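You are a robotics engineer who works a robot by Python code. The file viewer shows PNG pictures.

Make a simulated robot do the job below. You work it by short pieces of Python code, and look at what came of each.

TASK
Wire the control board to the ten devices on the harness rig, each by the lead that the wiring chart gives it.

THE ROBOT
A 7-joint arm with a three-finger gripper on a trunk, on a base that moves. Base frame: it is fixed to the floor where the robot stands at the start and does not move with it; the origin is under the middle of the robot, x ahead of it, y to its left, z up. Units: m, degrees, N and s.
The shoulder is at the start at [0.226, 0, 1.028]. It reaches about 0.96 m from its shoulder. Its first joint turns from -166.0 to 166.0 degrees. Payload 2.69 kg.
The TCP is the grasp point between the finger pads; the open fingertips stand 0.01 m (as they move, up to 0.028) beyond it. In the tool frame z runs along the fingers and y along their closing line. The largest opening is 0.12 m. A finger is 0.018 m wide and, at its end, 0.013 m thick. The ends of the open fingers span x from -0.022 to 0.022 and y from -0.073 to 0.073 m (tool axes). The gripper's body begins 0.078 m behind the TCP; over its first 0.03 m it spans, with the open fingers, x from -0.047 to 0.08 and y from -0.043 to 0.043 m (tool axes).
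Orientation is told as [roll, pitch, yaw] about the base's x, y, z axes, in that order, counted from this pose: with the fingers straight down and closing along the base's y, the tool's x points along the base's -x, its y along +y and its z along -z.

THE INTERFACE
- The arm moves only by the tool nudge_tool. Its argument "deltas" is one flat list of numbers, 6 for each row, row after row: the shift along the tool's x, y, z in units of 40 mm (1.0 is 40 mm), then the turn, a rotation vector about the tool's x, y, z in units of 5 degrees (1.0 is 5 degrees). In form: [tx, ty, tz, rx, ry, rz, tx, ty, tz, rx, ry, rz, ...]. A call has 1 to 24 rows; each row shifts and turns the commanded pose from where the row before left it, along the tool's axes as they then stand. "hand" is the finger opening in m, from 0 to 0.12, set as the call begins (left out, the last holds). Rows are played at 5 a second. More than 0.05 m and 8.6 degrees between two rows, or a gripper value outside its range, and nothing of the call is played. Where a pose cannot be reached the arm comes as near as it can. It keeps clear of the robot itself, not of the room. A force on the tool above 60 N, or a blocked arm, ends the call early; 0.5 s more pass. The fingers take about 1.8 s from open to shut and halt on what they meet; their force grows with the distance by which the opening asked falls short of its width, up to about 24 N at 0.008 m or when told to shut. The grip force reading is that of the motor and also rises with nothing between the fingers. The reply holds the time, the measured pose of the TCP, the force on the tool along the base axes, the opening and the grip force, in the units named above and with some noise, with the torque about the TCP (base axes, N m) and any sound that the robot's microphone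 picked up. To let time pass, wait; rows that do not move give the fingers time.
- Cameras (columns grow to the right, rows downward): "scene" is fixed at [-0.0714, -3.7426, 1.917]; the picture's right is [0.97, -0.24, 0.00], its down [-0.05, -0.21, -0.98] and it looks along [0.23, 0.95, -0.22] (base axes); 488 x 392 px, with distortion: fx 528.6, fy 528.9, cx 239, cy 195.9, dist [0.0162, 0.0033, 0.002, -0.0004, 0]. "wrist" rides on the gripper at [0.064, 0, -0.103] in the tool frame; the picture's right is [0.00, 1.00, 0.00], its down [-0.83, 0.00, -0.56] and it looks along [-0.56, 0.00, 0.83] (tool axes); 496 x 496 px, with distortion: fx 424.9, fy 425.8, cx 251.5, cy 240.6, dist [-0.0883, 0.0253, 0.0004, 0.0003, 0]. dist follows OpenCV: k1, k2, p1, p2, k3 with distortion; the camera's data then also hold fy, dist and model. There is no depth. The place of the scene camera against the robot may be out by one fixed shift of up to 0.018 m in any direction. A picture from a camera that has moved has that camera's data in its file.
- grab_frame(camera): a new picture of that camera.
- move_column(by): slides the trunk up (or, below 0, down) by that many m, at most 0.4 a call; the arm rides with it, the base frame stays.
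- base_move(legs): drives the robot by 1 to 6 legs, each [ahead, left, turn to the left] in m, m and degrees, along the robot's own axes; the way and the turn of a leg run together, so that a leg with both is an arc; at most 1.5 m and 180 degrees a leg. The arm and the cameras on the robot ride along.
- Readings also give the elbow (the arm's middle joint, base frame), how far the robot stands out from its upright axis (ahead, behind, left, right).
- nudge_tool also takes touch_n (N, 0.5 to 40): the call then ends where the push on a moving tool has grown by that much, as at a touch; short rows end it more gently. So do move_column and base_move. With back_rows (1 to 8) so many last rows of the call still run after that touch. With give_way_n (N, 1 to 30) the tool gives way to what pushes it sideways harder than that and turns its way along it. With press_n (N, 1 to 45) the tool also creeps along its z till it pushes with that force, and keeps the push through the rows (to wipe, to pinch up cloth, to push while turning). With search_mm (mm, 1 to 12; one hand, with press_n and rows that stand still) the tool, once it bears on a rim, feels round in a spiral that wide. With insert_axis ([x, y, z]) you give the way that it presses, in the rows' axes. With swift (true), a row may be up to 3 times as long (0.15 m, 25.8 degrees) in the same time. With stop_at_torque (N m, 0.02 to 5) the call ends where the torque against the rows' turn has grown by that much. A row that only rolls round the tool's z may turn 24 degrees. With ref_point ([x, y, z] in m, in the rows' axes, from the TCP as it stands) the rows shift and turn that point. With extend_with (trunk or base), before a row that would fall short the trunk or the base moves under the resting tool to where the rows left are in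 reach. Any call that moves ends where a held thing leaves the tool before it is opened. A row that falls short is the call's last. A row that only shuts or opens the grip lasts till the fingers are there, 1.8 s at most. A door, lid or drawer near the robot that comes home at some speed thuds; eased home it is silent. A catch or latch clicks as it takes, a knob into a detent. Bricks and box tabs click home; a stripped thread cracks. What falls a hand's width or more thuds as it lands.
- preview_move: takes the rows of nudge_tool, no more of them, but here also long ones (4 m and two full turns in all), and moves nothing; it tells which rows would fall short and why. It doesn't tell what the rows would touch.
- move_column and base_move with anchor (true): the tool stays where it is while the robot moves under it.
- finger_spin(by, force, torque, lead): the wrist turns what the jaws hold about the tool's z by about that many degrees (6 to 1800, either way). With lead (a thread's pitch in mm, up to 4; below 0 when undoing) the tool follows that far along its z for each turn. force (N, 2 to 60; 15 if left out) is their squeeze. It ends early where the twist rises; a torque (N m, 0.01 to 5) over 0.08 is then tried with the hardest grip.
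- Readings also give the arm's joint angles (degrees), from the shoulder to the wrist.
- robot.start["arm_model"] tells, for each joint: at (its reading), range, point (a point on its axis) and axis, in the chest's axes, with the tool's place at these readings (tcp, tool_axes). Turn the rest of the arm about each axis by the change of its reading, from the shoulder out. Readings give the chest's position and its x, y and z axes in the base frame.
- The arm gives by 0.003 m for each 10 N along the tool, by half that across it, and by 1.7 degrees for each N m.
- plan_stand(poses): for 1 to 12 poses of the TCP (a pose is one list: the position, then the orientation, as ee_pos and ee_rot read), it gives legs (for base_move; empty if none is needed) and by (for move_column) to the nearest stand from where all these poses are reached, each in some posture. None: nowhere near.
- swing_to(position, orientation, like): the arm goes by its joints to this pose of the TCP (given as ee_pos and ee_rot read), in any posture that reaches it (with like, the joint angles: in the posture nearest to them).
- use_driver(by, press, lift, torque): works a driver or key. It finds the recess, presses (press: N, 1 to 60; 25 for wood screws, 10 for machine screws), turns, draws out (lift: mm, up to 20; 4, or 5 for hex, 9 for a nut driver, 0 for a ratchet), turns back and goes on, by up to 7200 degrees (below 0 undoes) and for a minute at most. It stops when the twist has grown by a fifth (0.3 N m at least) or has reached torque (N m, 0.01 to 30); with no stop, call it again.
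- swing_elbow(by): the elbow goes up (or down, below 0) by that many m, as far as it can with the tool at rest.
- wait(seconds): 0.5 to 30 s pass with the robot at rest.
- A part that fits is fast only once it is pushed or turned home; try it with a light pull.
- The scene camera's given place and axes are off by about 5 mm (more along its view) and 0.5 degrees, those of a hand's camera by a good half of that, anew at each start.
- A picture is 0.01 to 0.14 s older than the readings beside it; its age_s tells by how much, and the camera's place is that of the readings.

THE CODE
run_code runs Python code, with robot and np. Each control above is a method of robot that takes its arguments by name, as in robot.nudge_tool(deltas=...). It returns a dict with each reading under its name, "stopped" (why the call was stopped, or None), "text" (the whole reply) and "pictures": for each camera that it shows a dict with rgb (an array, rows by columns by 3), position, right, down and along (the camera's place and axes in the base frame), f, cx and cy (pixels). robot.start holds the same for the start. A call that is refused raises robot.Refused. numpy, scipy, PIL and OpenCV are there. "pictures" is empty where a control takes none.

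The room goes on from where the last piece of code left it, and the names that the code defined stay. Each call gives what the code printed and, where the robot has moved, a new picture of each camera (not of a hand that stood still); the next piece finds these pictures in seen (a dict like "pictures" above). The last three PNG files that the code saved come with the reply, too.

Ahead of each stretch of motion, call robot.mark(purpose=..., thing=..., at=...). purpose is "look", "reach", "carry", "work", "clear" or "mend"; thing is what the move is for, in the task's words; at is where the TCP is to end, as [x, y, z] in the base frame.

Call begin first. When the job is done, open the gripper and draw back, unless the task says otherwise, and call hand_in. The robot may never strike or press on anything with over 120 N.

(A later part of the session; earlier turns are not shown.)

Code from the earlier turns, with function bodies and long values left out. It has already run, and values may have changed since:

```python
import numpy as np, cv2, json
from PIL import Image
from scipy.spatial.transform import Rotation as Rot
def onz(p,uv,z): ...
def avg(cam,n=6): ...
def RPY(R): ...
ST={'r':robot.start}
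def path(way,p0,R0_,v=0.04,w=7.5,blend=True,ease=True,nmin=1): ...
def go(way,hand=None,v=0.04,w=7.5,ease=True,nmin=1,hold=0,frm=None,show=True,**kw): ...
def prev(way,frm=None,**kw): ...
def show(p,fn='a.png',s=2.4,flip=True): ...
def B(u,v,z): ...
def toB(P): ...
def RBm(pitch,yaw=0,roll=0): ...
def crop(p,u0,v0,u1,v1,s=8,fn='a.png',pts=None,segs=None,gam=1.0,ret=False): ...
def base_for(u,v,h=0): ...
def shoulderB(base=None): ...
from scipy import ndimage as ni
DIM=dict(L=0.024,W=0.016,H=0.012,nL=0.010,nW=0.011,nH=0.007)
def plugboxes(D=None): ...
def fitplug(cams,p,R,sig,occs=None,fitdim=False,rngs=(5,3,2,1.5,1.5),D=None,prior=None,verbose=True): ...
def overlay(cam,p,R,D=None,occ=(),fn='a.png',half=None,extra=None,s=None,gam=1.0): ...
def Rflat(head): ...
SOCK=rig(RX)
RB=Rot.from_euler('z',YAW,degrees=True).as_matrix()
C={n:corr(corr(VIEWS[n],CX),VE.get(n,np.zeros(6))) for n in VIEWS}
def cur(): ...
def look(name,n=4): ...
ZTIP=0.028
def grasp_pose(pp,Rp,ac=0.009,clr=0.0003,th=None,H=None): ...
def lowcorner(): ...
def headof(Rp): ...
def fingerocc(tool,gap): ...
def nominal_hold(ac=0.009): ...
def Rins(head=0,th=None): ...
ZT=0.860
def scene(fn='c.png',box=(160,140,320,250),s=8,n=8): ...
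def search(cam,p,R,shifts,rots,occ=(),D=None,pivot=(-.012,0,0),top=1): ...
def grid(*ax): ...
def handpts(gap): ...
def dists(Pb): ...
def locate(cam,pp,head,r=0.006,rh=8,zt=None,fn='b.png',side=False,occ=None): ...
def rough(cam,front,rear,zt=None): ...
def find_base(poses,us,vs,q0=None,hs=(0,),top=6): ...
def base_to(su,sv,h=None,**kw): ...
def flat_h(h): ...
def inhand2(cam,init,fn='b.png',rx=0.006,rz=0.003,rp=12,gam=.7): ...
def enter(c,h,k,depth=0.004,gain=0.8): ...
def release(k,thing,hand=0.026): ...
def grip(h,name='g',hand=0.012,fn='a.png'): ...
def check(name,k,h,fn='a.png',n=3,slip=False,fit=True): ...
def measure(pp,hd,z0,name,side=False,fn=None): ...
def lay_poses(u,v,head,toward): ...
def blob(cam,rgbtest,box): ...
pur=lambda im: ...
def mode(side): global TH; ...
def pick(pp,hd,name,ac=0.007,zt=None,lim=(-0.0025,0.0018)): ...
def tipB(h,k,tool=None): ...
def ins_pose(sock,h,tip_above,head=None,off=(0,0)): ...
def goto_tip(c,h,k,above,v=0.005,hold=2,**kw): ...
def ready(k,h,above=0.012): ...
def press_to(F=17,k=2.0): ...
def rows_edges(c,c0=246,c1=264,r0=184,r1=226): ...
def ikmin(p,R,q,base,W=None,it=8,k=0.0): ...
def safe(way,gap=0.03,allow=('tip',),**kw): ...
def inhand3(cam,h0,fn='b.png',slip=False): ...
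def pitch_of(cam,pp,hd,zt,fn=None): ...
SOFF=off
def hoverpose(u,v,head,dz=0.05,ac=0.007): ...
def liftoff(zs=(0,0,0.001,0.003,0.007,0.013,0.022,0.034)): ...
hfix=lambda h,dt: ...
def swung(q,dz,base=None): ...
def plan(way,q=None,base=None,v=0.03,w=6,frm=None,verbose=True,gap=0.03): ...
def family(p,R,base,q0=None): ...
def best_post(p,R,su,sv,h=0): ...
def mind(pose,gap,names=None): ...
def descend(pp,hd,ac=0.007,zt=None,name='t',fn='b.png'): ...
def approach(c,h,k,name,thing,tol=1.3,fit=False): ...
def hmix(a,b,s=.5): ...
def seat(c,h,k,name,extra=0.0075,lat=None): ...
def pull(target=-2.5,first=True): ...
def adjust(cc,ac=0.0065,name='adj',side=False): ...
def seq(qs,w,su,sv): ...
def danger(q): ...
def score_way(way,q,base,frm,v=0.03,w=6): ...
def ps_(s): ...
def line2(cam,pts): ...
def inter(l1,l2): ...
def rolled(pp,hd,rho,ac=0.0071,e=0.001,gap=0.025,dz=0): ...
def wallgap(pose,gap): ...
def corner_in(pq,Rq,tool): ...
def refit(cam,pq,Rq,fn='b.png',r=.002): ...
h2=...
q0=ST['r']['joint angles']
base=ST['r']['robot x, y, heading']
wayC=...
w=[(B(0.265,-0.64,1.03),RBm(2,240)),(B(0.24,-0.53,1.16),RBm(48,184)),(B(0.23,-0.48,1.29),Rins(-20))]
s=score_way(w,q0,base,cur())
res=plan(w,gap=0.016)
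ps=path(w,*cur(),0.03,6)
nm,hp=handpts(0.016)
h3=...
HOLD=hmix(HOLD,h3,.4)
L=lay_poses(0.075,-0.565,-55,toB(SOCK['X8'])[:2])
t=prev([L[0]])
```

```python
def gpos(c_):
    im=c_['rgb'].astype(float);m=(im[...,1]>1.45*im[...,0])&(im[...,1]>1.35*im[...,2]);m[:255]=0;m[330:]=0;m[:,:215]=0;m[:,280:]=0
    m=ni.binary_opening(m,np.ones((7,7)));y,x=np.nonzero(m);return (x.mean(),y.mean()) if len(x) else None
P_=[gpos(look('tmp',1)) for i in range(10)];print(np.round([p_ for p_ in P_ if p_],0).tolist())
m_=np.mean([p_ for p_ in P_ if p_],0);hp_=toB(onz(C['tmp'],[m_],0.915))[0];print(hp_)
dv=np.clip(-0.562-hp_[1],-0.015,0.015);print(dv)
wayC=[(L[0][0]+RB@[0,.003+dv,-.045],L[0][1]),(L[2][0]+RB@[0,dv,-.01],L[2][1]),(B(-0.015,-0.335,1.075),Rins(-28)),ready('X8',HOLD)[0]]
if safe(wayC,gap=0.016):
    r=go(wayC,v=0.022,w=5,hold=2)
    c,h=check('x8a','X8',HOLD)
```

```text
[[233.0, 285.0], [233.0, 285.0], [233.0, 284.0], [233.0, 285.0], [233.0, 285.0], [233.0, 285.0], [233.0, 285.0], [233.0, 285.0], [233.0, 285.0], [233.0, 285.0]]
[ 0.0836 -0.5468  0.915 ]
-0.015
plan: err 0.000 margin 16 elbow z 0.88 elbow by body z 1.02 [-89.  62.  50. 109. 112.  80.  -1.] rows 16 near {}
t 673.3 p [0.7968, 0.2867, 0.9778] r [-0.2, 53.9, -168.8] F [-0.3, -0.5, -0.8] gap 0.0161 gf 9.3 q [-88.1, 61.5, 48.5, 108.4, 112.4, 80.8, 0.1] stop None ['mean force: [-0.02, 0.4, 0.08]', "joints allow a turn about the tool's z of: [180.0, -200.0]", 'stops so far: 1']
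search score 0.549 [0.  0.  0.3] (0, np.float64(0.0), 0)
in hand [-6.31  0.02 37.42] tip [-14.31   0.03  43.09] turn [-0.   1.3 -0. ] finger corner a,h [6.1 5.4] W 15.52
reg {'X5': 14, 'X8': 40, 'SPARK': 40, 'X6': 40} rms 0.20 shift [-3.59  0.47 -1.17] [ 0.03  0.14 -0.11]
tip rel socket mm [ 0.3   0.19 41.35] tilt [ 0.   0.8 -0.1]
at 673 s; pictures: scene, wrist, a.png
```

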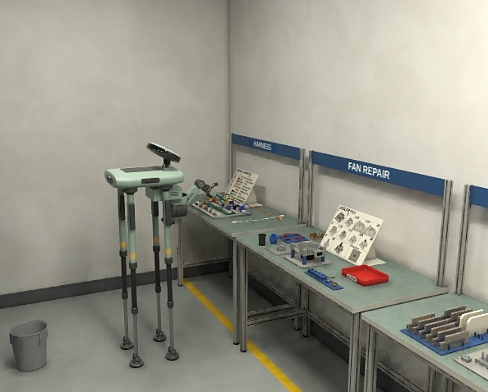

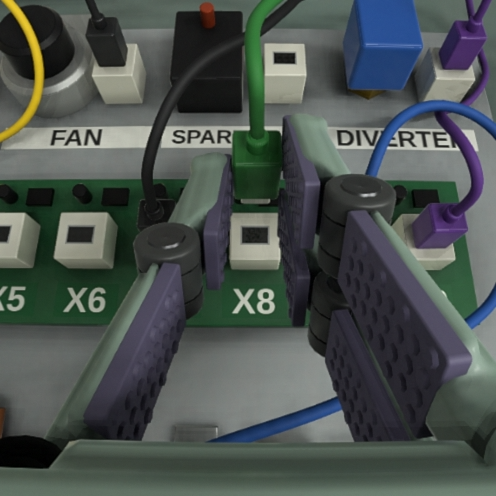

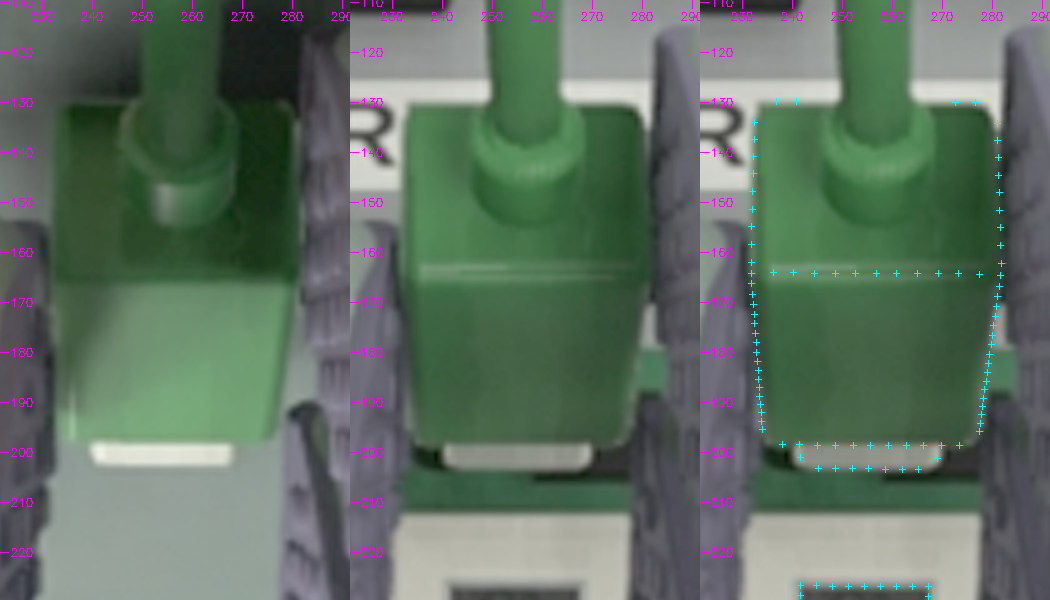

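```python
h=hmix(HOLD,h,.6)
goto_tip(c,h,'X8',0.010,v=0.012,hold=2)
c,h=check('x8b','X8',h,fit=False)
c,h=approach(c,h,'X8','x8c','green lead into X8')
```

```text
t 674.6 p [0.7972, 0.2878, 0.9459] r [-0.4, 53.8, -169.2] F [-0.2, 0.4, 0.0] gap 0.0161 gf 9.5 q [-89.6, 57.7, 50.8, 109.4, 114.4, 79.1, 2.2] stop None ['mean force: [0.5, 0.6, -0.14]', "joints allow a turn about the tool's z of: [180.0, -190.0]", 'stops so far: 1']
reg {'X8': 23, 'SPARK': 40, 'X6': 40} rms 0.19 shift [-1.68 -1.57 -0.88] [-0.16 -0.13 -0.11]
tip rel socket mm [-0.31  1.22  9.44] tilt [ 0.3  0.4 -0.2]
t 675.5 p [0.796, 0.286, 0.9386] r [0.0, 54.2, -168.3] F [0.0, 0.3, 0.5] gap 0.0161 gf 9.4 q [-90.0, 56.5, 51.3, 110.1, 115.4, 78.6, 2.0] stop None ['mean force: [-0.24, 0.22, 0.07]', "joints allow a turn about the tool's z of: [180.0, -190.0]", 'stops so far: 1']
reg {'X8': 17, 'SPARK': 17, 'X6': 40} rms 0.22 shift [-2.33 -1.17  0.25] [-0.16  0.02  0.08]
tip rel socket mm [-0.37  0.22  3.21] tilt [-0.   0.1  0.2]
t 677.5 p [0.7956, 0.285, 0.9359] r [0.0, 54.2, -168.3] F [-1.1, -0.5, 0.2] gap 0.0161 gf 9.0 q [-90.2, 56.0, 51.6, 110.3, 115.7, 78.3, 2.2] stop stopped in row 7: the force on the tool changed by as much as was asked; the commanded pose now lies on the row's line, as far along as the tool got ["joints allow a turn about the tool's z of: [180.0, -190.0]", 'stops so far: 1', "stopped in row 7: the force on the tool changed by as much as was asked; the commanded pose now lies on the row's line, as far along as the tool got"]
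reg {'X8': 2, 'X6': 40} rms 0.20 shift [-0.14  0.06 -0.45] [-0.01 -0.03 -0.01]
tip rel socket mm [-0.28  0.16 -1.19] tilt [ 0.1 -0.1  0.3]
at 678 s; pictures: scene, wrist, b.png, a.png
```

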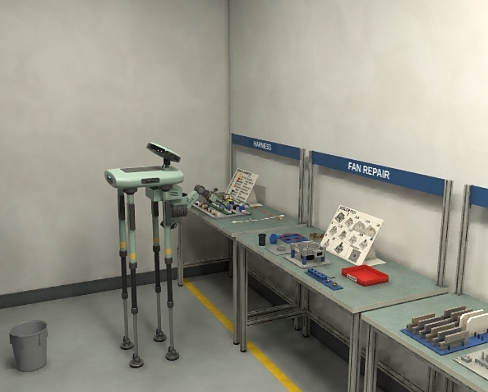

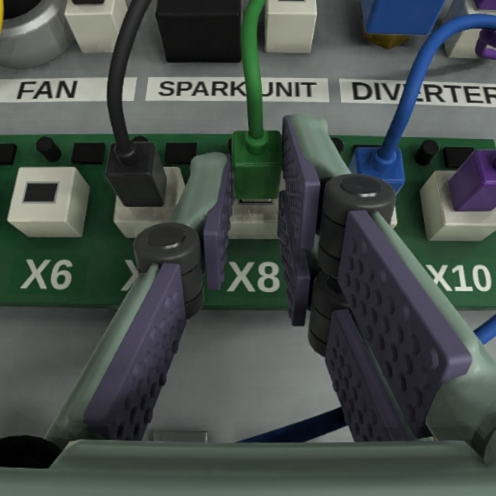

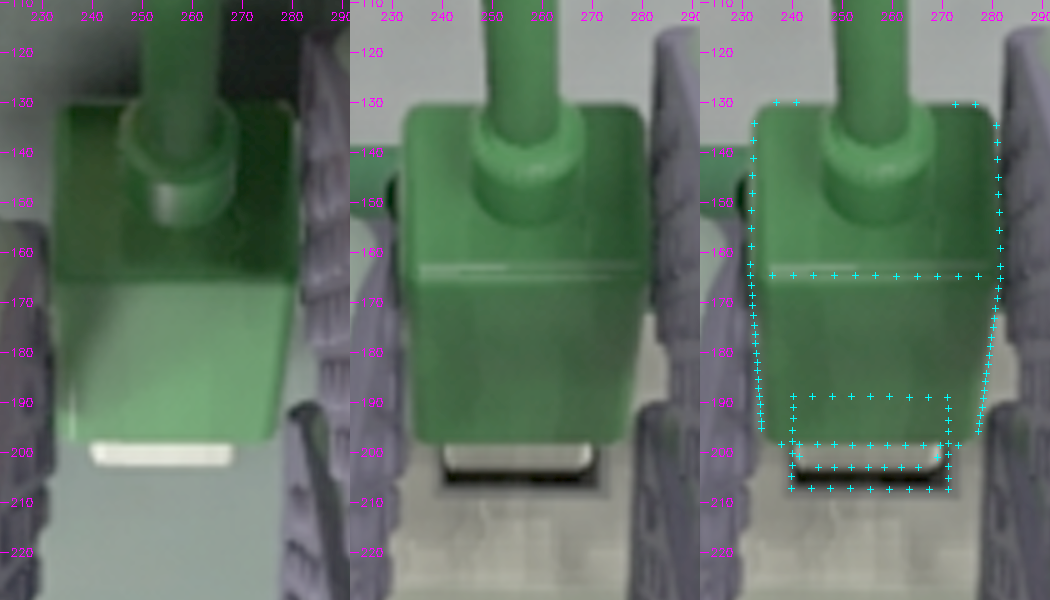

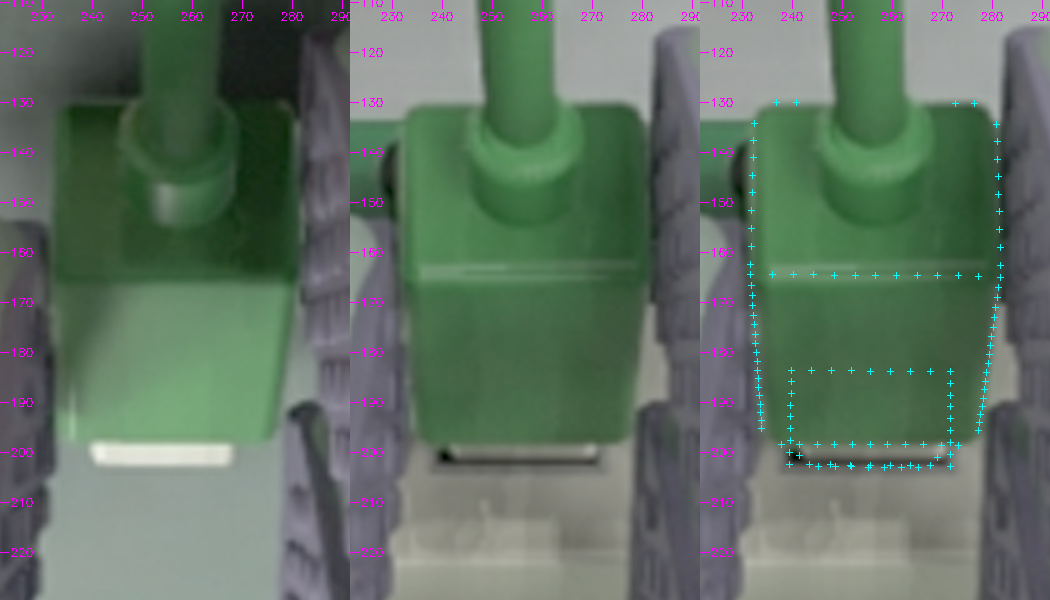

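```python
c,ok=seat(c,h,'X8','x8s',lat=(0.0001,0.0003))
scene(box=(200,185,290,235),s=13,n=12)
```

```text
t 680.9 p [0.7953, 0.2861, 0.9282] r [-0.2, 55.4, -168.5] F [-0.1, 1.0, 11.1] gap 0.0161 gf 23.7 q [-91.0, 54.1, 52.2, 110.8, 116.5, 76.8, 3.5] stop None ["joints allow a turn about the tool's z of: [180.0, -190.0]", 'heard: snap', 'stops so far: 1']
sank 6.5 mm
 down 1.5 mm -> 14.0 N, sank 0.1 mm []
 up 6.8 mm -> 2.8 N []
 up 3.0 mm -> -2.1 N []
pull: rose -0.6 mm holds True
snapped True holds True
at 684 s; pictures: scene, wrist, a.png, c.png
```

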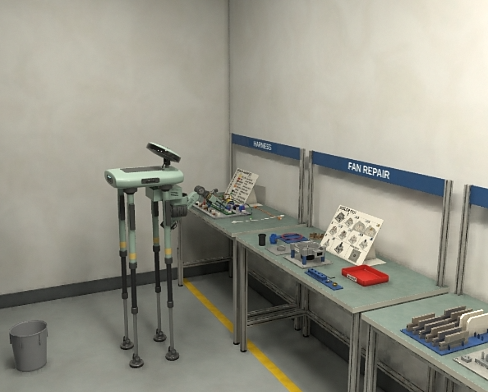

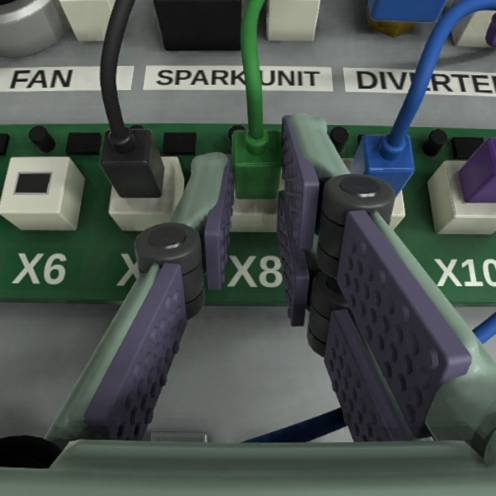

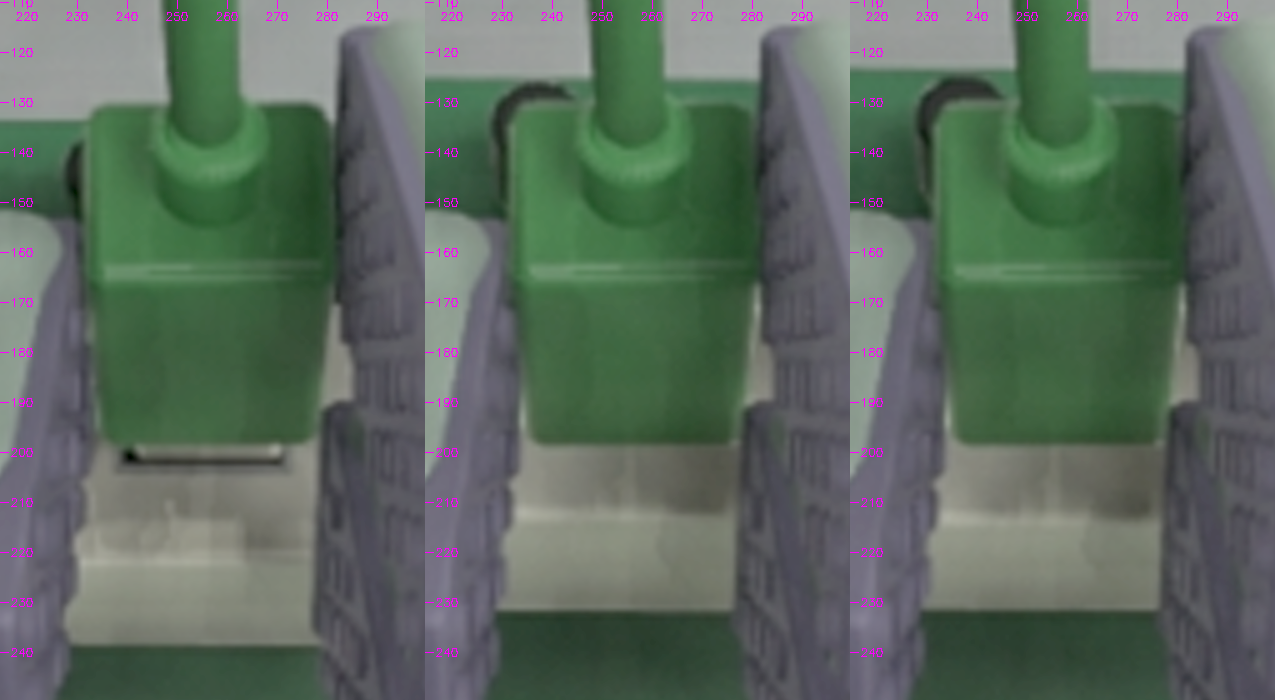

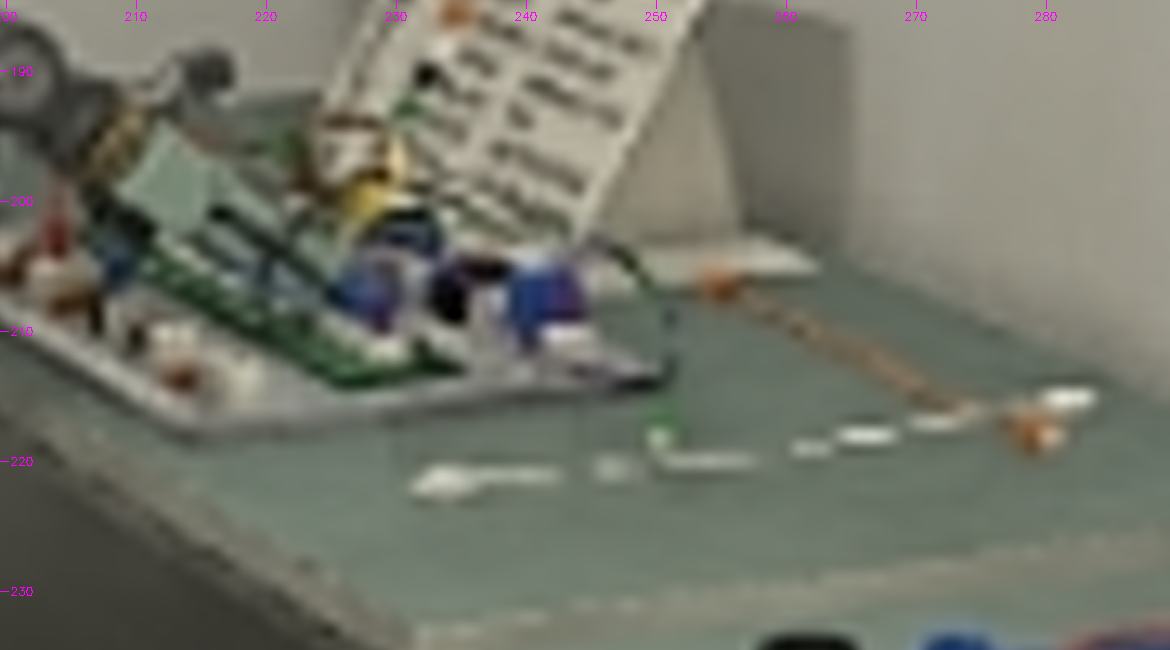

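```python
sc=avg('scene',2);e=toB(onz(sc,[(250.2,218.2)],0.867))[0][:2]+SOFF;print(e)
p,R=cur();back=(p-R[:,2]*0.03+np.array([0,0,0.035]),R)
TH=33;hv=hoverpose(e[0],e[1]+0.005,-105,0.05)
w=[back,(B(-0.04,-0.33,1.06),RBm(48,185)),(B(0.04,-0.46,1.08),RBm(12,225)),(B(e[0]+0.005,e[1]+0.05,1.02),RBm(-8,255))]
ps_(score_way(w+[hv],ST['r']['joint angles'],ST['r']['robot x, y, heading'],cur()))
if safe(w,gap=0.023):
    release('X8','green lead at X8',hand=0.023)
    robot.mark(purpose='reach',thing='free end of green lead',at=list(hv[0]))
    r=go(w,v=0.032,w=7,hold=1)
    cam=look('gn2a',3);show(cam,flip=False)
```

```text
[ 0.0932 -0.5692]
  danger -19.8 margin 0.0 err 0.000 rows 25 [-37.  90.  62.  39.  78. 114. -86.] worst [-52. 104.]
plan: err 0.000 margin 0 elbow z 0.84 elbow by body z 1.04 [-38. 101.  68.  48.  88. 114. -90.] rows 21 near {}
t 684.8 p [0.7956, 0.2873, 0.9276] r [-0.2, 54.1, -168.4] F [-0.6, -0.1, 0.6] gap 0.0229 gf 0.0 q [-90.5, 55.3, 52.2, 110.3, 116.1, 78.1, 2.7] stop None ['mean force: [-0.22, -0.07, -0.46]', "joints allow a turn about the tool's z of: [180.0, -190.0]", 'stops so far: 1']
t 688.9 p [0.964, 0.0897, 1.021] r [0.1, -7.9, -93.8] F [0.1, -0.6, 0.1] gap 0.0229 gf 0.0 q [-39.9, 106.6, 79.0, 48.0, 76.2, 109.4, -88.4] stop None ["joints allow a turn about the tool's z of: [260.0, -80.0]", 'stops so far: 1']
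at 689 s; pictures: scene, wrist, a.png
```

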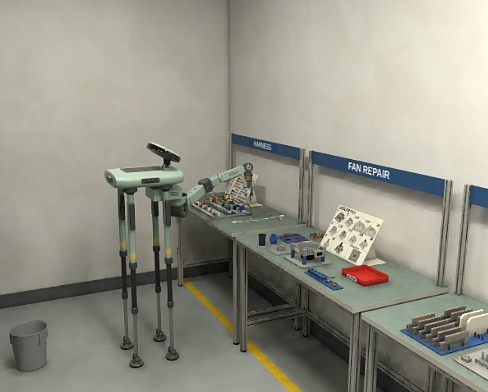

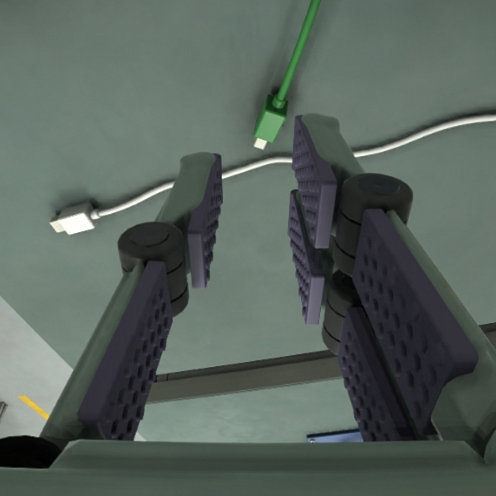

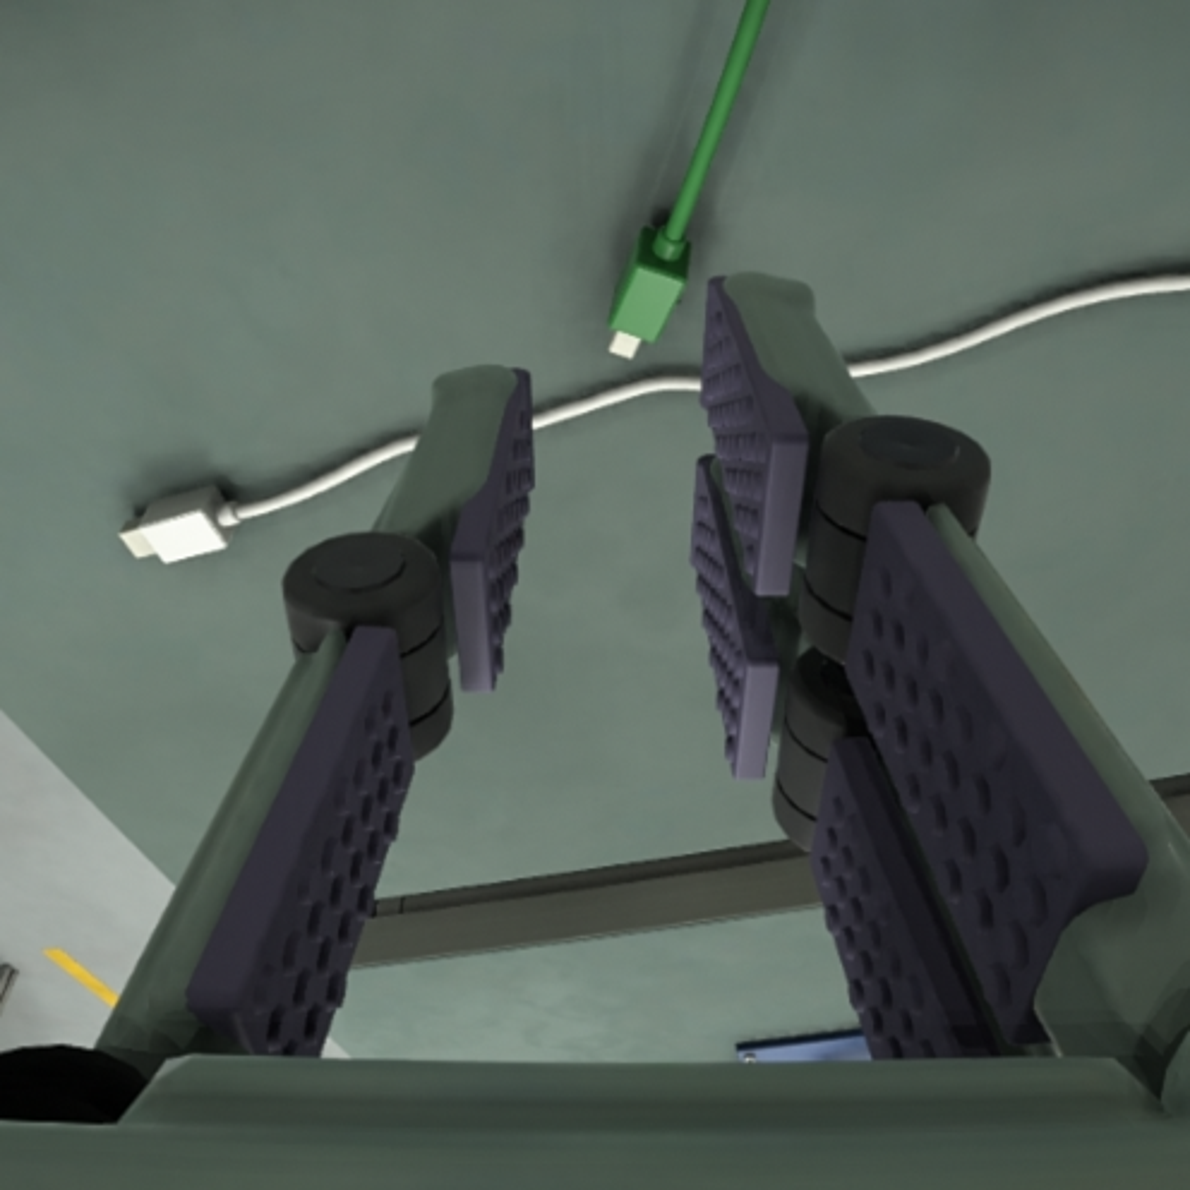

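```python
mode(True)
pp,hd=rough(cam,(263.5,139),(274.5,113),zt=ZT+0.004);print(toB(pp),hd)
pp,hd=locate(cam,pp,hd,r=0.007,rh=10);pitch_of(cam,pp,hd,ZT)
u,v,_=toB(pp);PG=(pp,hd)
mode(False);wn,wh=rough(cam,(59,226),(92,212));wn,wh=locate(cam,wn,wh,r=0.007,rh=8,fn='c.png');WN=(wn,wh);mode(True)
g0=hoverpose(u,v,hd,0);Hn=nominal_hold(0.007);ST['head']=90;ins=ins_pose('WATER',Hn,0)
print(toB(g0[0]),toB(ins[0]),RPY(ins[1]),mind(ins_pose('WATER',Hn,-DIM['nL']),0.014))
mode(False);TH=33;gw=hoverpose(*toB(wn)[:2],wh,0);mode(True)
for su,sv in [(-0.46,-0.60),(-0.44,-0.55),(-0.44,-0.50),(-0.46,-0.48),(-0.42,-0.60),(-0.48,-0.45)]:
    print(su,sv,[(round(b[0],1),None if b[1] is None else b[1].round(0)) for b in (best_post(*k,su,sv) for k in (g0,ins,gw))])
```

```text
[ 0.0929 -0.5718  0.875 ] -124.73839588611996
search score 0.494 [ 0.8315 -0.2127  0.    ] (0, 0, np.float64(-1.0))
fit n 153 rms 0.37 d [-0.23  0.18 -0.01] [ 0.   0.  -0.6] sd [0.14 0.09 0.1 ] [0.1 0.1 0.5] {}
plug at [ 0.0923 -0.5721  0.8677] heading -126.3
search score 0.518 [-2.2  -0.01  0.  ] (0, np.float64(7.0), 0)
fit n 151 rms 0.37 d [ 0.19 -0.33  0.19] [0.1 0.6 1.3] sd [0.21 0.09 0.24] [0.2 1.2 0.4] {}
tail up 7.6
search score 0.620 [-3.0462  2.8844  0.    ] (0, 0, np.float64(-8.0))
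fit n 150 rms 0.24 d [ 0.02 -0.39  0.01] [-0.   0.  -0.2] sd [0.14 0.11 0.1 ] [0.1 0.1 0.5] {}
plug at [-0.0702 -0.6036  0.8666] heading -178.6
[ 0.109  -0.5494  0.8956] [-0.1079 -0.4372  0.9366] [  0.      50.     -78.4792] {'socket WATER': ('tip', 3.1)}
-0.46 -0.6 [(np.float64(14.8), array([-35., 109., 125.,  50.,  18., 100., -58.])), (np.float64(-2.5), array([ -65.,  119.,   92.,  132.,   92.,  115., -152.])), (np.float64(12.5), array([-46., 111., 101.,  93.,  46., 102., -45.]))]
-0.44 -0.55 [(np.float64(18.5), array([-41., 103., 104.,  63.,  34.,  96., -73.])), (np.float64(0.0), array([ -58.,  121.,   92.,  134.,   83.,  115., -161.])), (np.float64(13.6), array([-43., 110.,  99.,  97.,  45., 100., -52.]))]
-0.44 -0.5 [(np.float64(21.1), array([-38., 103., 102.,  65.,  34.,  93., -77.])), (np.float64(0.0), array([ -48.,  123.,   94.,  132.,   77.,  115., -168.])), (np.float64(14.5), array([-37., 110.,  99.,  96.,  44.,  98., -57.]))]
-0.46 -0.48 [(np.float64(20.2), array([-33., 102., 103.,  59.,  34.,  95., -77.])), (np.float64(0.0), array([ -43.,  123.,   96.,  127.,   77.,  115., -167.])), (np.float64(14.8), array([-32., 109., 100.,  90.,  43.,  99., -56.]))]
-0.42 -0.6 [(np.float64(17.3), array([-47., 105., 105.,  65.,  33.,  98., -69.])), (np.float64(-4.2), array([ -69.,  120.,   89.,  139.,   89.,  115., -155.])), (np.float64(12.7), array([-51., 111.,  98., 102.,  46., 100., -49.]))]
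-0.48 -0.45 [(np.float64(20.0), array([-26., 103., 109.,  51.,  30.,  95., -75.])), (np.float64(0.0), array([ -36.,  123.,  100.,  122.,   75.,  115., -167.])), (np.float64(14.6), array([-26., 109., 102.,  83.,  43., 100., -56.]))]
at 689 s; pictures: b.png, c.png
```

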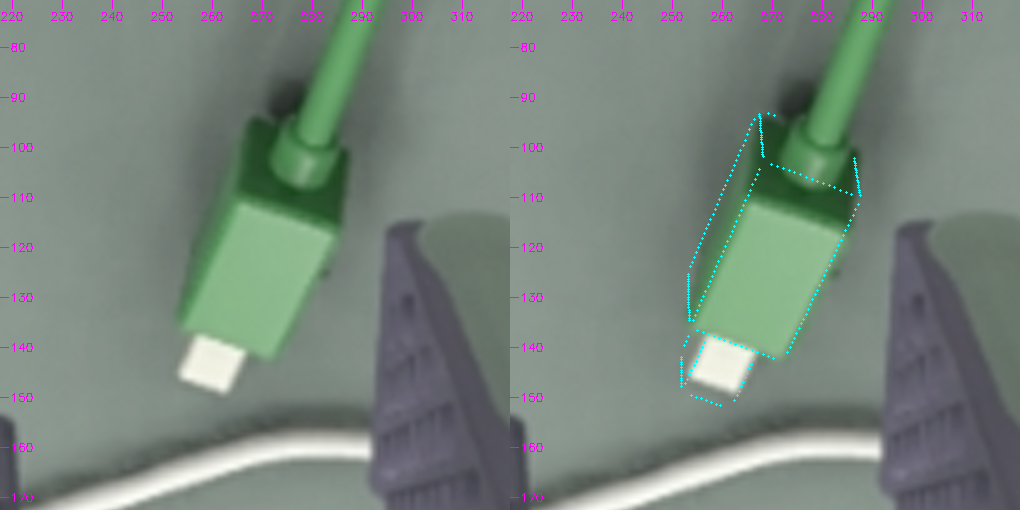

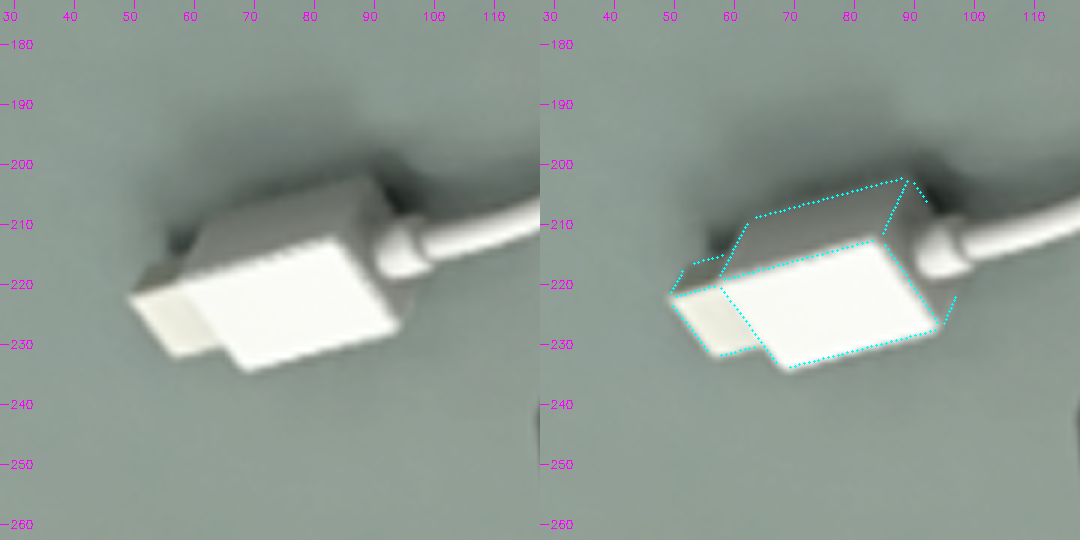

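```python
def fit_tilt(cam,pp,hd,zt,tr=(6,22),fn='b.png',r=.004,rh=3):
    occ=fingerocc(cam['tool'],cam['gap']);best=None
    def low(P,R): return min((P+np.array(list(grid(*zip(lo,hi))))@R.T)[:,2].min() for lo,hi in plugboxes()[:2])
    p0=np.array([pp[0],pp[1],zt+DIM['H']/2]);g=np.arange(-r,r+1e-6,.0004)
    a,b=search(cam,p0,Rflat(hd),grid(g,np.arange(-.002,.0021,.0004),[0]),[(0,t,y) for t in np.arange(tr[0],tr[1]+.1,1.5) for y in np.arange(-rh,rh+.1,1.5)],occ,pivot=(0,0,-DIM['H']/2))
    a,b,_=fitplug([cam],a,b,[.003,.002,.002,.06,.05,.04],occs=[occ],rngs=(2,1.5,1.2,1.2),prior=lambda P,R:[(low(P,R)-zt)/.0001])
    t=np.degrees(np.arcsin(-b[2,0]));ro=np.degrees(np.arcsin(b[2,1]));print('at',toB(a),'heading %.1f tail up %.1f roll %.1f'%(headof(b),t,ro))
    if fn: overlay(cam,a,b,occ=occ,fn=fn,gam=.6)
    return a,b,t
pq,Rq,tu=fit_tilt(cam,pp-Rflat(hd)[:,0]*0.002,hd,ZT)
u,v,_=toB(pq);hd=headof(Rq)
for rel in (40,47):
    TH=rel;Hn=nominal_hold(0.007)
    TH=rel-tu;g0=hoverpose(u,v,hd,0);print('rel',rel)
    for su,sv in [(-0.46,-0.60),(-0.48,-0.55),(-0.50,-0.50),(-0.48,-0.66),(-0.56,-0.66),(-0.60,-0.62),(-0.52,-0.649)]:
        o=[best_post(*g0,su,sv)]
        for hh in (90,-90): o.append(best_post(*ins_pose('WATER',Hn,0,head=hh),su,sv))
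        print(su,sv,[(round(float(b[0]),1),None if b[1] is None else b[1].round(0).astype(int).tolist()) for b in o])
TH=40
```

```text
search score 0.587 [-2.  0.  0.] (0, np.float64(18.0), np.float64(3.0))
fit n 148 rms 0.33 d [-0.7  -0.14  0.3 ] [ 2.4 -0.9 -0. ] sd [0.29 0.11 0.4 ] [0.8 1.3 0.4] {}
at [ 0.0935 -0.5703  0.868 ] heading -123.3 tail up 17.1 roll 2.8
rel 40
-0.46 -0.6 [(20.2, [-46, 104, 97, 69, 52, 93, -79]), (-2.5, [-65, 119, 92, 132, 92, 115, -152]), (24.1, [-97, 100, 90, 96, 30, 90, 92])]
-0.48 -0.55 [(21.0, [-39, 103, 97, 65, 53, 93, -82]), (0.0, [-54, 120, 95, 127, 87, 115, -157]), (25.0, [-94, 94, 85, 101, 35, 87, 82])]
-0.5 -0.5 [(21.9, [-32, 102, 97, 59, 53, 93, -84]), (0.0, [-44, 121, 99, 121, 82, 115, -160]), (25.0, [-88, 83, 76, 104, 45, 88, 69])]
-0.48 -0.66 [(17.9, [-44, 106, 105, 57, 47, 95, -68]), (1.1, [-72, 116, 93, 128, 101, 113, -141]), (18.1, [-91, 102, 95, 81, 28, 97, 100])]
-0.56 -0.66 [(-99.0, None), (4.2, [-62, 115, 98, 113, 104, 111, -135]), (17.4, [-76, 105, 105, 64, 21, 98, 105])]
-0.6 -0.62 [(-99.0, None), (4.3, [-51, 120, 105, 105, 98, 107, -136]), (19.3, [-71, 105, 104, 64, 22, 94, 101])]
-0.52 -0.649 [(17.1, [-32, 107, 118, 40, 38, 98, -60]), (1.9, [-65, 116, 95, 121, 101, 112, -140]), (19.6, [-85, 104, 98, 76, 26, 95, 101])]
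rel 47
-0.46 -0.6 [(18.5, [-44, 106, 104, 63, 41, 94, -73]), (-0.2, [-70, 117, 87, 131, 90, 112, -148]), (23.8, [-97, 99, 85, 98, 38, 91, 86])]
-0.48 -0.55 [(19.6, [-37, 104, 103, 59, 42, 94, -76]), (1.5, [-59, 118, 89, 127, 85, 114, -153]), (25.0, [-93, 93, 80, 103, 43, 89, 76])]
-0.5 -0.5 [(20.9, [-30, 103, 103, 53, 43, 94, -78]), (0.9, [-49, 118, 92, 122, 82, 114, -157]), (25.0, [-87, 87, 75, 106, 48, 89, 66])]
-0.48 -0.66 [(15.6, [-39, 108, 119, 48, 32, 98, -59]), (2.6, [-76, 115, 88, 127, 97, 110, -137]), (19.0, [-92, 104, 93, 84, 33, 95, 98])]
-0.56 -0.66 [(-99.0, None), (6.6, [-65, 114, 93, 111, 100, 108, -132]), (17.9, [-78, 105, 100, 68, 30, 96, 100])]
-0.6 -0.62 [(-99.0, None), (5.9, [-55, 114, 97, 104, 99, 109, -133]), (20.0, [-73, 101, 93, 67, 35, 95, 94])]
-0.52 -0.649 [(6.9, [-23, 103, 138, 20, 18, 108, -51]), (3.2, [-69, 115, 91, 120, 98, 110, -136]), (20.3, [-86, 103, 93, 79, 34, 95, 96])]
at 689 s; pictures: b.png
```

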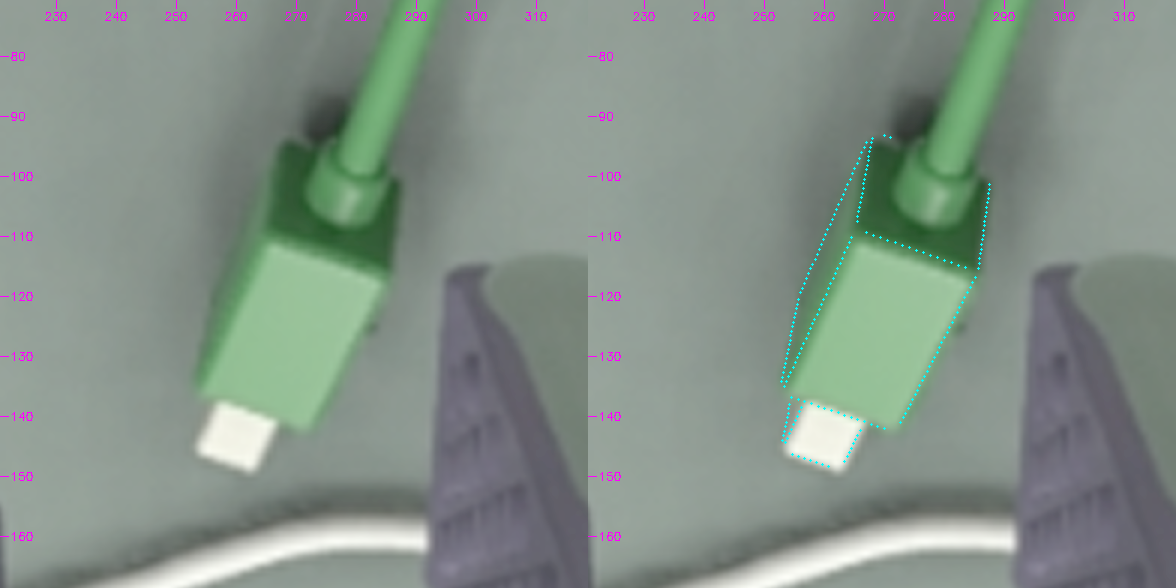

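```python
def Rtilt(hd,t): return Rflat(hd)@Rot.from_euler('y',t,degrees=True).as_matrix()
TH=40;ST['head']=-90
G,Rt=grasp_pose(pq,Rtilt(hd,tu),ac=0.0072,clr=-0.0012)
print(toB(G),RPY(Rt),toB(G+Rt@[.022,0,ZTIP]))
robot.mark(purpose='reach',thing='free end of green lead',at=list(G))
hv=(G+[0,0,0.027],Rt)
ps_(score_way([hv,(G,Rt)],ST['r']['joint angles'],ST['r']['robot x, y, heading'],cur()));t=prev([hv,(G,Rt)]);print(t)
if t.startswith('every'):
    go([hv],hand=0.028,v=0.022,w=5,hold=1)
    cam=look('gn2b',3);pq,Rq,tu=fit_tilt(cam,pq,hd,ZT,tr=(12,21));hd=headof(Rq)
```

```text
[ 0.1038 -0.5545  0.9017] [   0.      -22.9195 -111.7619] [ 0.1089 -0.5467  0.8674]
  danger -18.8 margin 3.9 err 0.000 rows 6 [-34.  94.  80.  39.  74. 110. -68.] worst [-39. 105.]
every row is in reach
t 690.6 p [0.9736, 0.0563, 0.9286] r [0.2, -23.2, -111.8] F [0.8, -0.1, -0.3] gap 0.0279 gf 0.1 q [-33.8, 97.9, 82.3, 38.1, 69.3, 110.9, -67.6] stop None ["joints allow a turn about the tool's z of: [240.0, -110.0]", 'stops so far: 1']
search score 0.545 [-3.2  0.8  0. ] (0, np.float64(16.5), np.float64(0.0))
fit n 104 rms 0.34 d [-0.99 -0.    0.6 ] [2.6 0.9 0. ] sd [0.21 0.06 0.14] [0.6 0.4 0.3] {}
at [ 0.0952 -0.5692  0.8681] heading -123.2 tail up 17.4 roll 2.5
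at 691 s; pictures: scene, wrist, b.png
```

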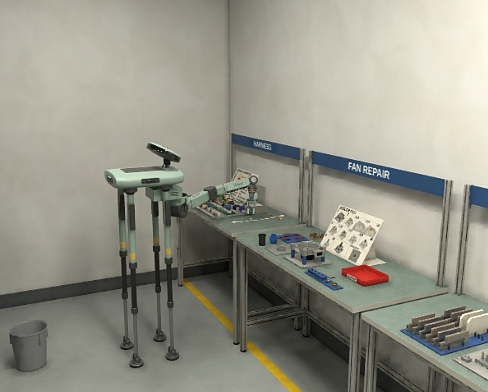

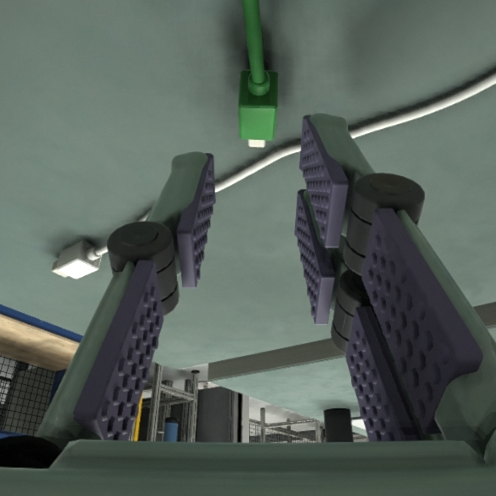

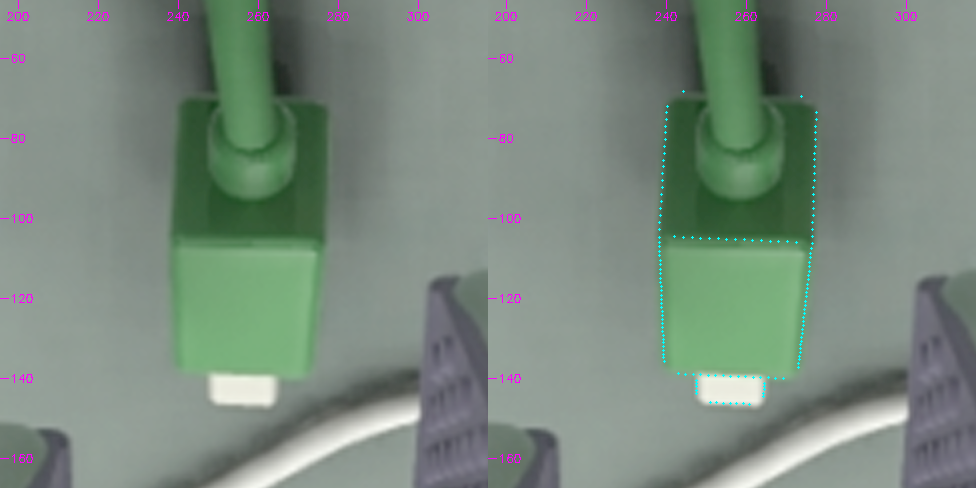

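```python
G,Rt=grasp_pose(pq,Rtilt(hd,tu)@Rot.from_euler('x',1.5,degrees=True).as_matrix(),ac=0.0072,clr=-0.0012)
r=go([(G,Rt)],v=0.008,w=3,hold=2)
cam=look('gn2c',4);pq,Rq,tu=fit_tilt(cam,pq,hd,ZT,tr=(14,21),rh=1.5);cc=corner_in(pq,Rq,cam['tool']);print('corner a,lat,h',cc*1e3,lowcorner())
occ=fingerocc(cam['tool'],cam['gap']);a,b,DD=fitplug([cam],pq,Rq,[.004,.004,.004,.05,.05,.05],occs=[occ],rngs=(1.5,1.2,1.2));print('free fit',toB(a),corner_in(a,b,cam['tool'])*1e3)
```

```text
t 692.1 p [0.973, 0.0546, 0.901] r [1.4, -22.4, -112.3] F [-0.9, 0.0, -0.7] gap 0.0279 gf 0.0 q [-36.6, 95.5, 82.6, 43.6, 70.0, 107.0, -68.8] stop None ['mean force: [-0.15, 0.13, -0.33]', "joints allow a turn about the tool's z of: [240.0, -110.0]", 'stops so far: 1']
search score 0.548 [ 0.  -0.8  0. ] (0, np.float64(18.5), np.float64(-1.5))
fit n 99 rms 0.34 d [-1.02 -0.24  0.51] [ 0.4  0.2 -1. ] sd [0.25 0.04 0.09] [0.4 0.4 0.3] {}
at [ 0.0932 -0.5698  0.8681] heading -125.8 tail up 18.7 roll -0.2
corner a,lat,h [ 7.3628 -0.206   6.3245] [ 0.1218 -0.5548  0.8675]
fit n 99 rms 0.32 d [ 1.52  0.12 -0.73] [-0.6  0.1 -0.4] sd [0.88 0.07 0.39] [0.5 0.4 0.3] {}
free fit [ 0.0925 -0.5708  0.8669] [ 5.8455 -0.3588  7.048 ]
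at 692 s; pictures: scene, wrist, b.png
```

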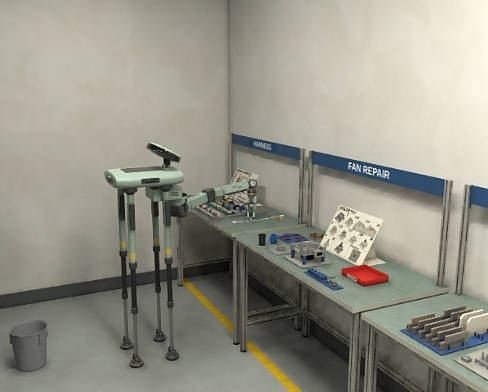

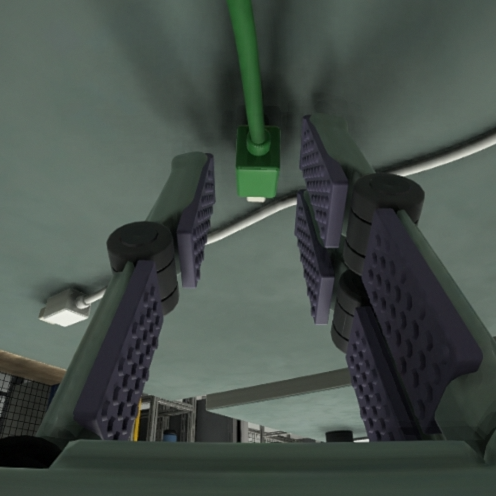

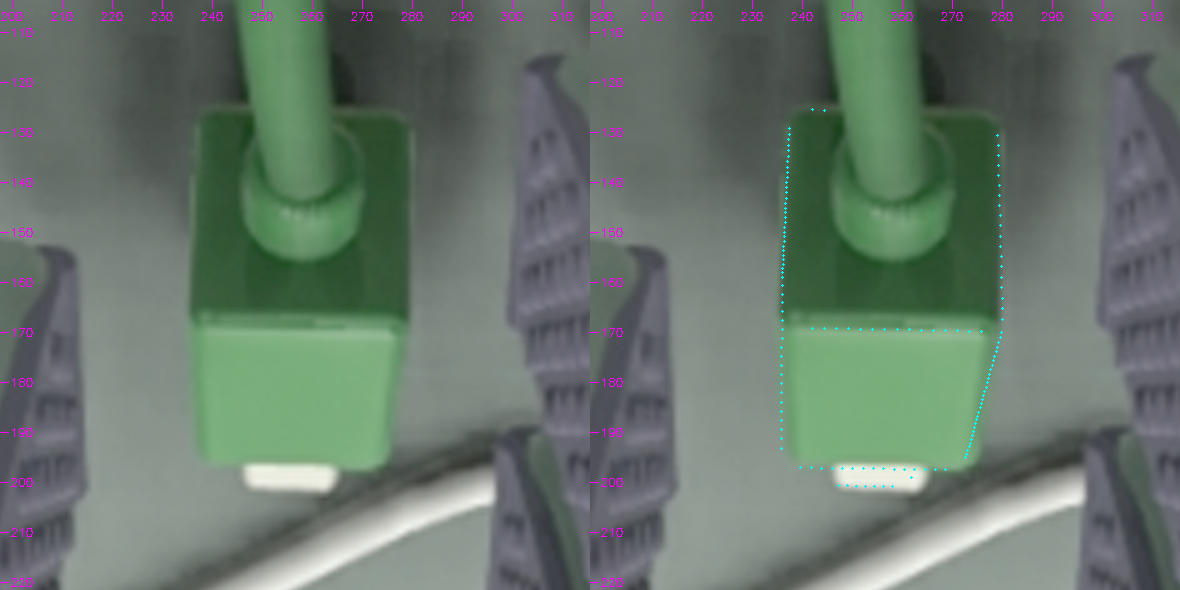

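```python
p,R=cam['tool'];pm=(pq+a)/2;h=flat_h((R.T@(pm-p),R.T@Rtilt(-124,17.5)))
HOLD=grip(h,'gn2g',hand=round(DIM['W']-0.0034,4))
robot.mark(purpose='carry',thing='green lead to WATER PRESSURE SENSOR',at=list(ins_pose('WATER',HOLD,0.012)[0]))
liftoff();h2=inhand3(look('gn2l',3),HOLD)
print(mind(ins_pose('WATER',h2,-DIM['nL']),0.014))
q0=ST['r']['joint angles'];base=ST['r']['robot x, y, heading'];rd=ready('WATER',h2)[0];print(toB(rd[0]),RPY(rd[1]))
for w in ([(B(0.07,-0.53,1.05),RBm(5,215)),(B(-0.03,-0.49,1.08),RBm(35,160)),(B(-0.095,-0.42,1.04),RBm(48,105)),rd],
          [(B(0.06,-0.53,1.05),RBm(0,205)),(B(-0.02,-0.50,1.07),RBm(25,145)),(B(-0.095,-0.42,1.04),RBm(46,100)),rd]):
    ps_(score_way(w+[ins_pose('WATER',h2,-0.012)],q0,base,cur()));print(prev(w)[:150])
```

```text
t 693.2 p [0.9729, 0.0545, 0.9007] r [1.6, -22.4, -112.8] F [0.8, 0.3, -0.3] gap 0.0141 gf 10.0 q [-36.7, 95.4, 82.6, 43.9, 70.0, 106.9, -68.5] stop None ['mean force: [-0.03, 0.34, 0.56]', "joints allow a turn about the tool's z of: [240.0, -110.0]", 'stops so far: 1']
search score 0.542 [0.   0.   0.15] (0, np.float64(-1.0), 0)
in hand [-4.92  0.04 38.48] tip [-12.53   0.04  44.65] turn [ 0.1 -1.  -0.1] finger corner a,h [6.6 7.1] W 13.78
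t 695.3 p [0.9745, 0.0564, 0.9339] r [1.7, -22.4, -112.8] F [0.2, -0.7, -0.2] gap 0.0141 gf 9.9 q [-35.3, 98.2, 81.8, 40.6, 69.1, 109.7, -67.9] stop None ["joints allow a turn about the tool's z of: [240.0, -110.0]", 'stops so far: 1']
search score 0.586 [ 0.  0. -0.] (0, np.float64(0.0), 0)
in hand [-4.91  0.05 38.5 ] tip [-12.52   0.06  44.68] turn [ 0.1 -0.9 -0.1] finger corner a,h [6.6 7.1] W 13.79
{'socket WATER': ('tip', 1.3), 'dev WATER': ('tip', 0.3)}
[-0.1078 -0.3822  0.9785] [ -0.0394  50.9398 101.4047]
  danger -9.9 margin 0.0 err 0.000 rows 31 [-80.  75.  62.  76.  58. 114.  80.] worst [-68. 106.]
every row is in reach
  danger -14.0 margin 0.2 err 0.000 rows 31 [-80.  75.  62.  76.  57. 113.  80.] worst [-47. 110.]
every row is in reach
at 695 s; pictures: scene, wrist, a.png, b.png
```

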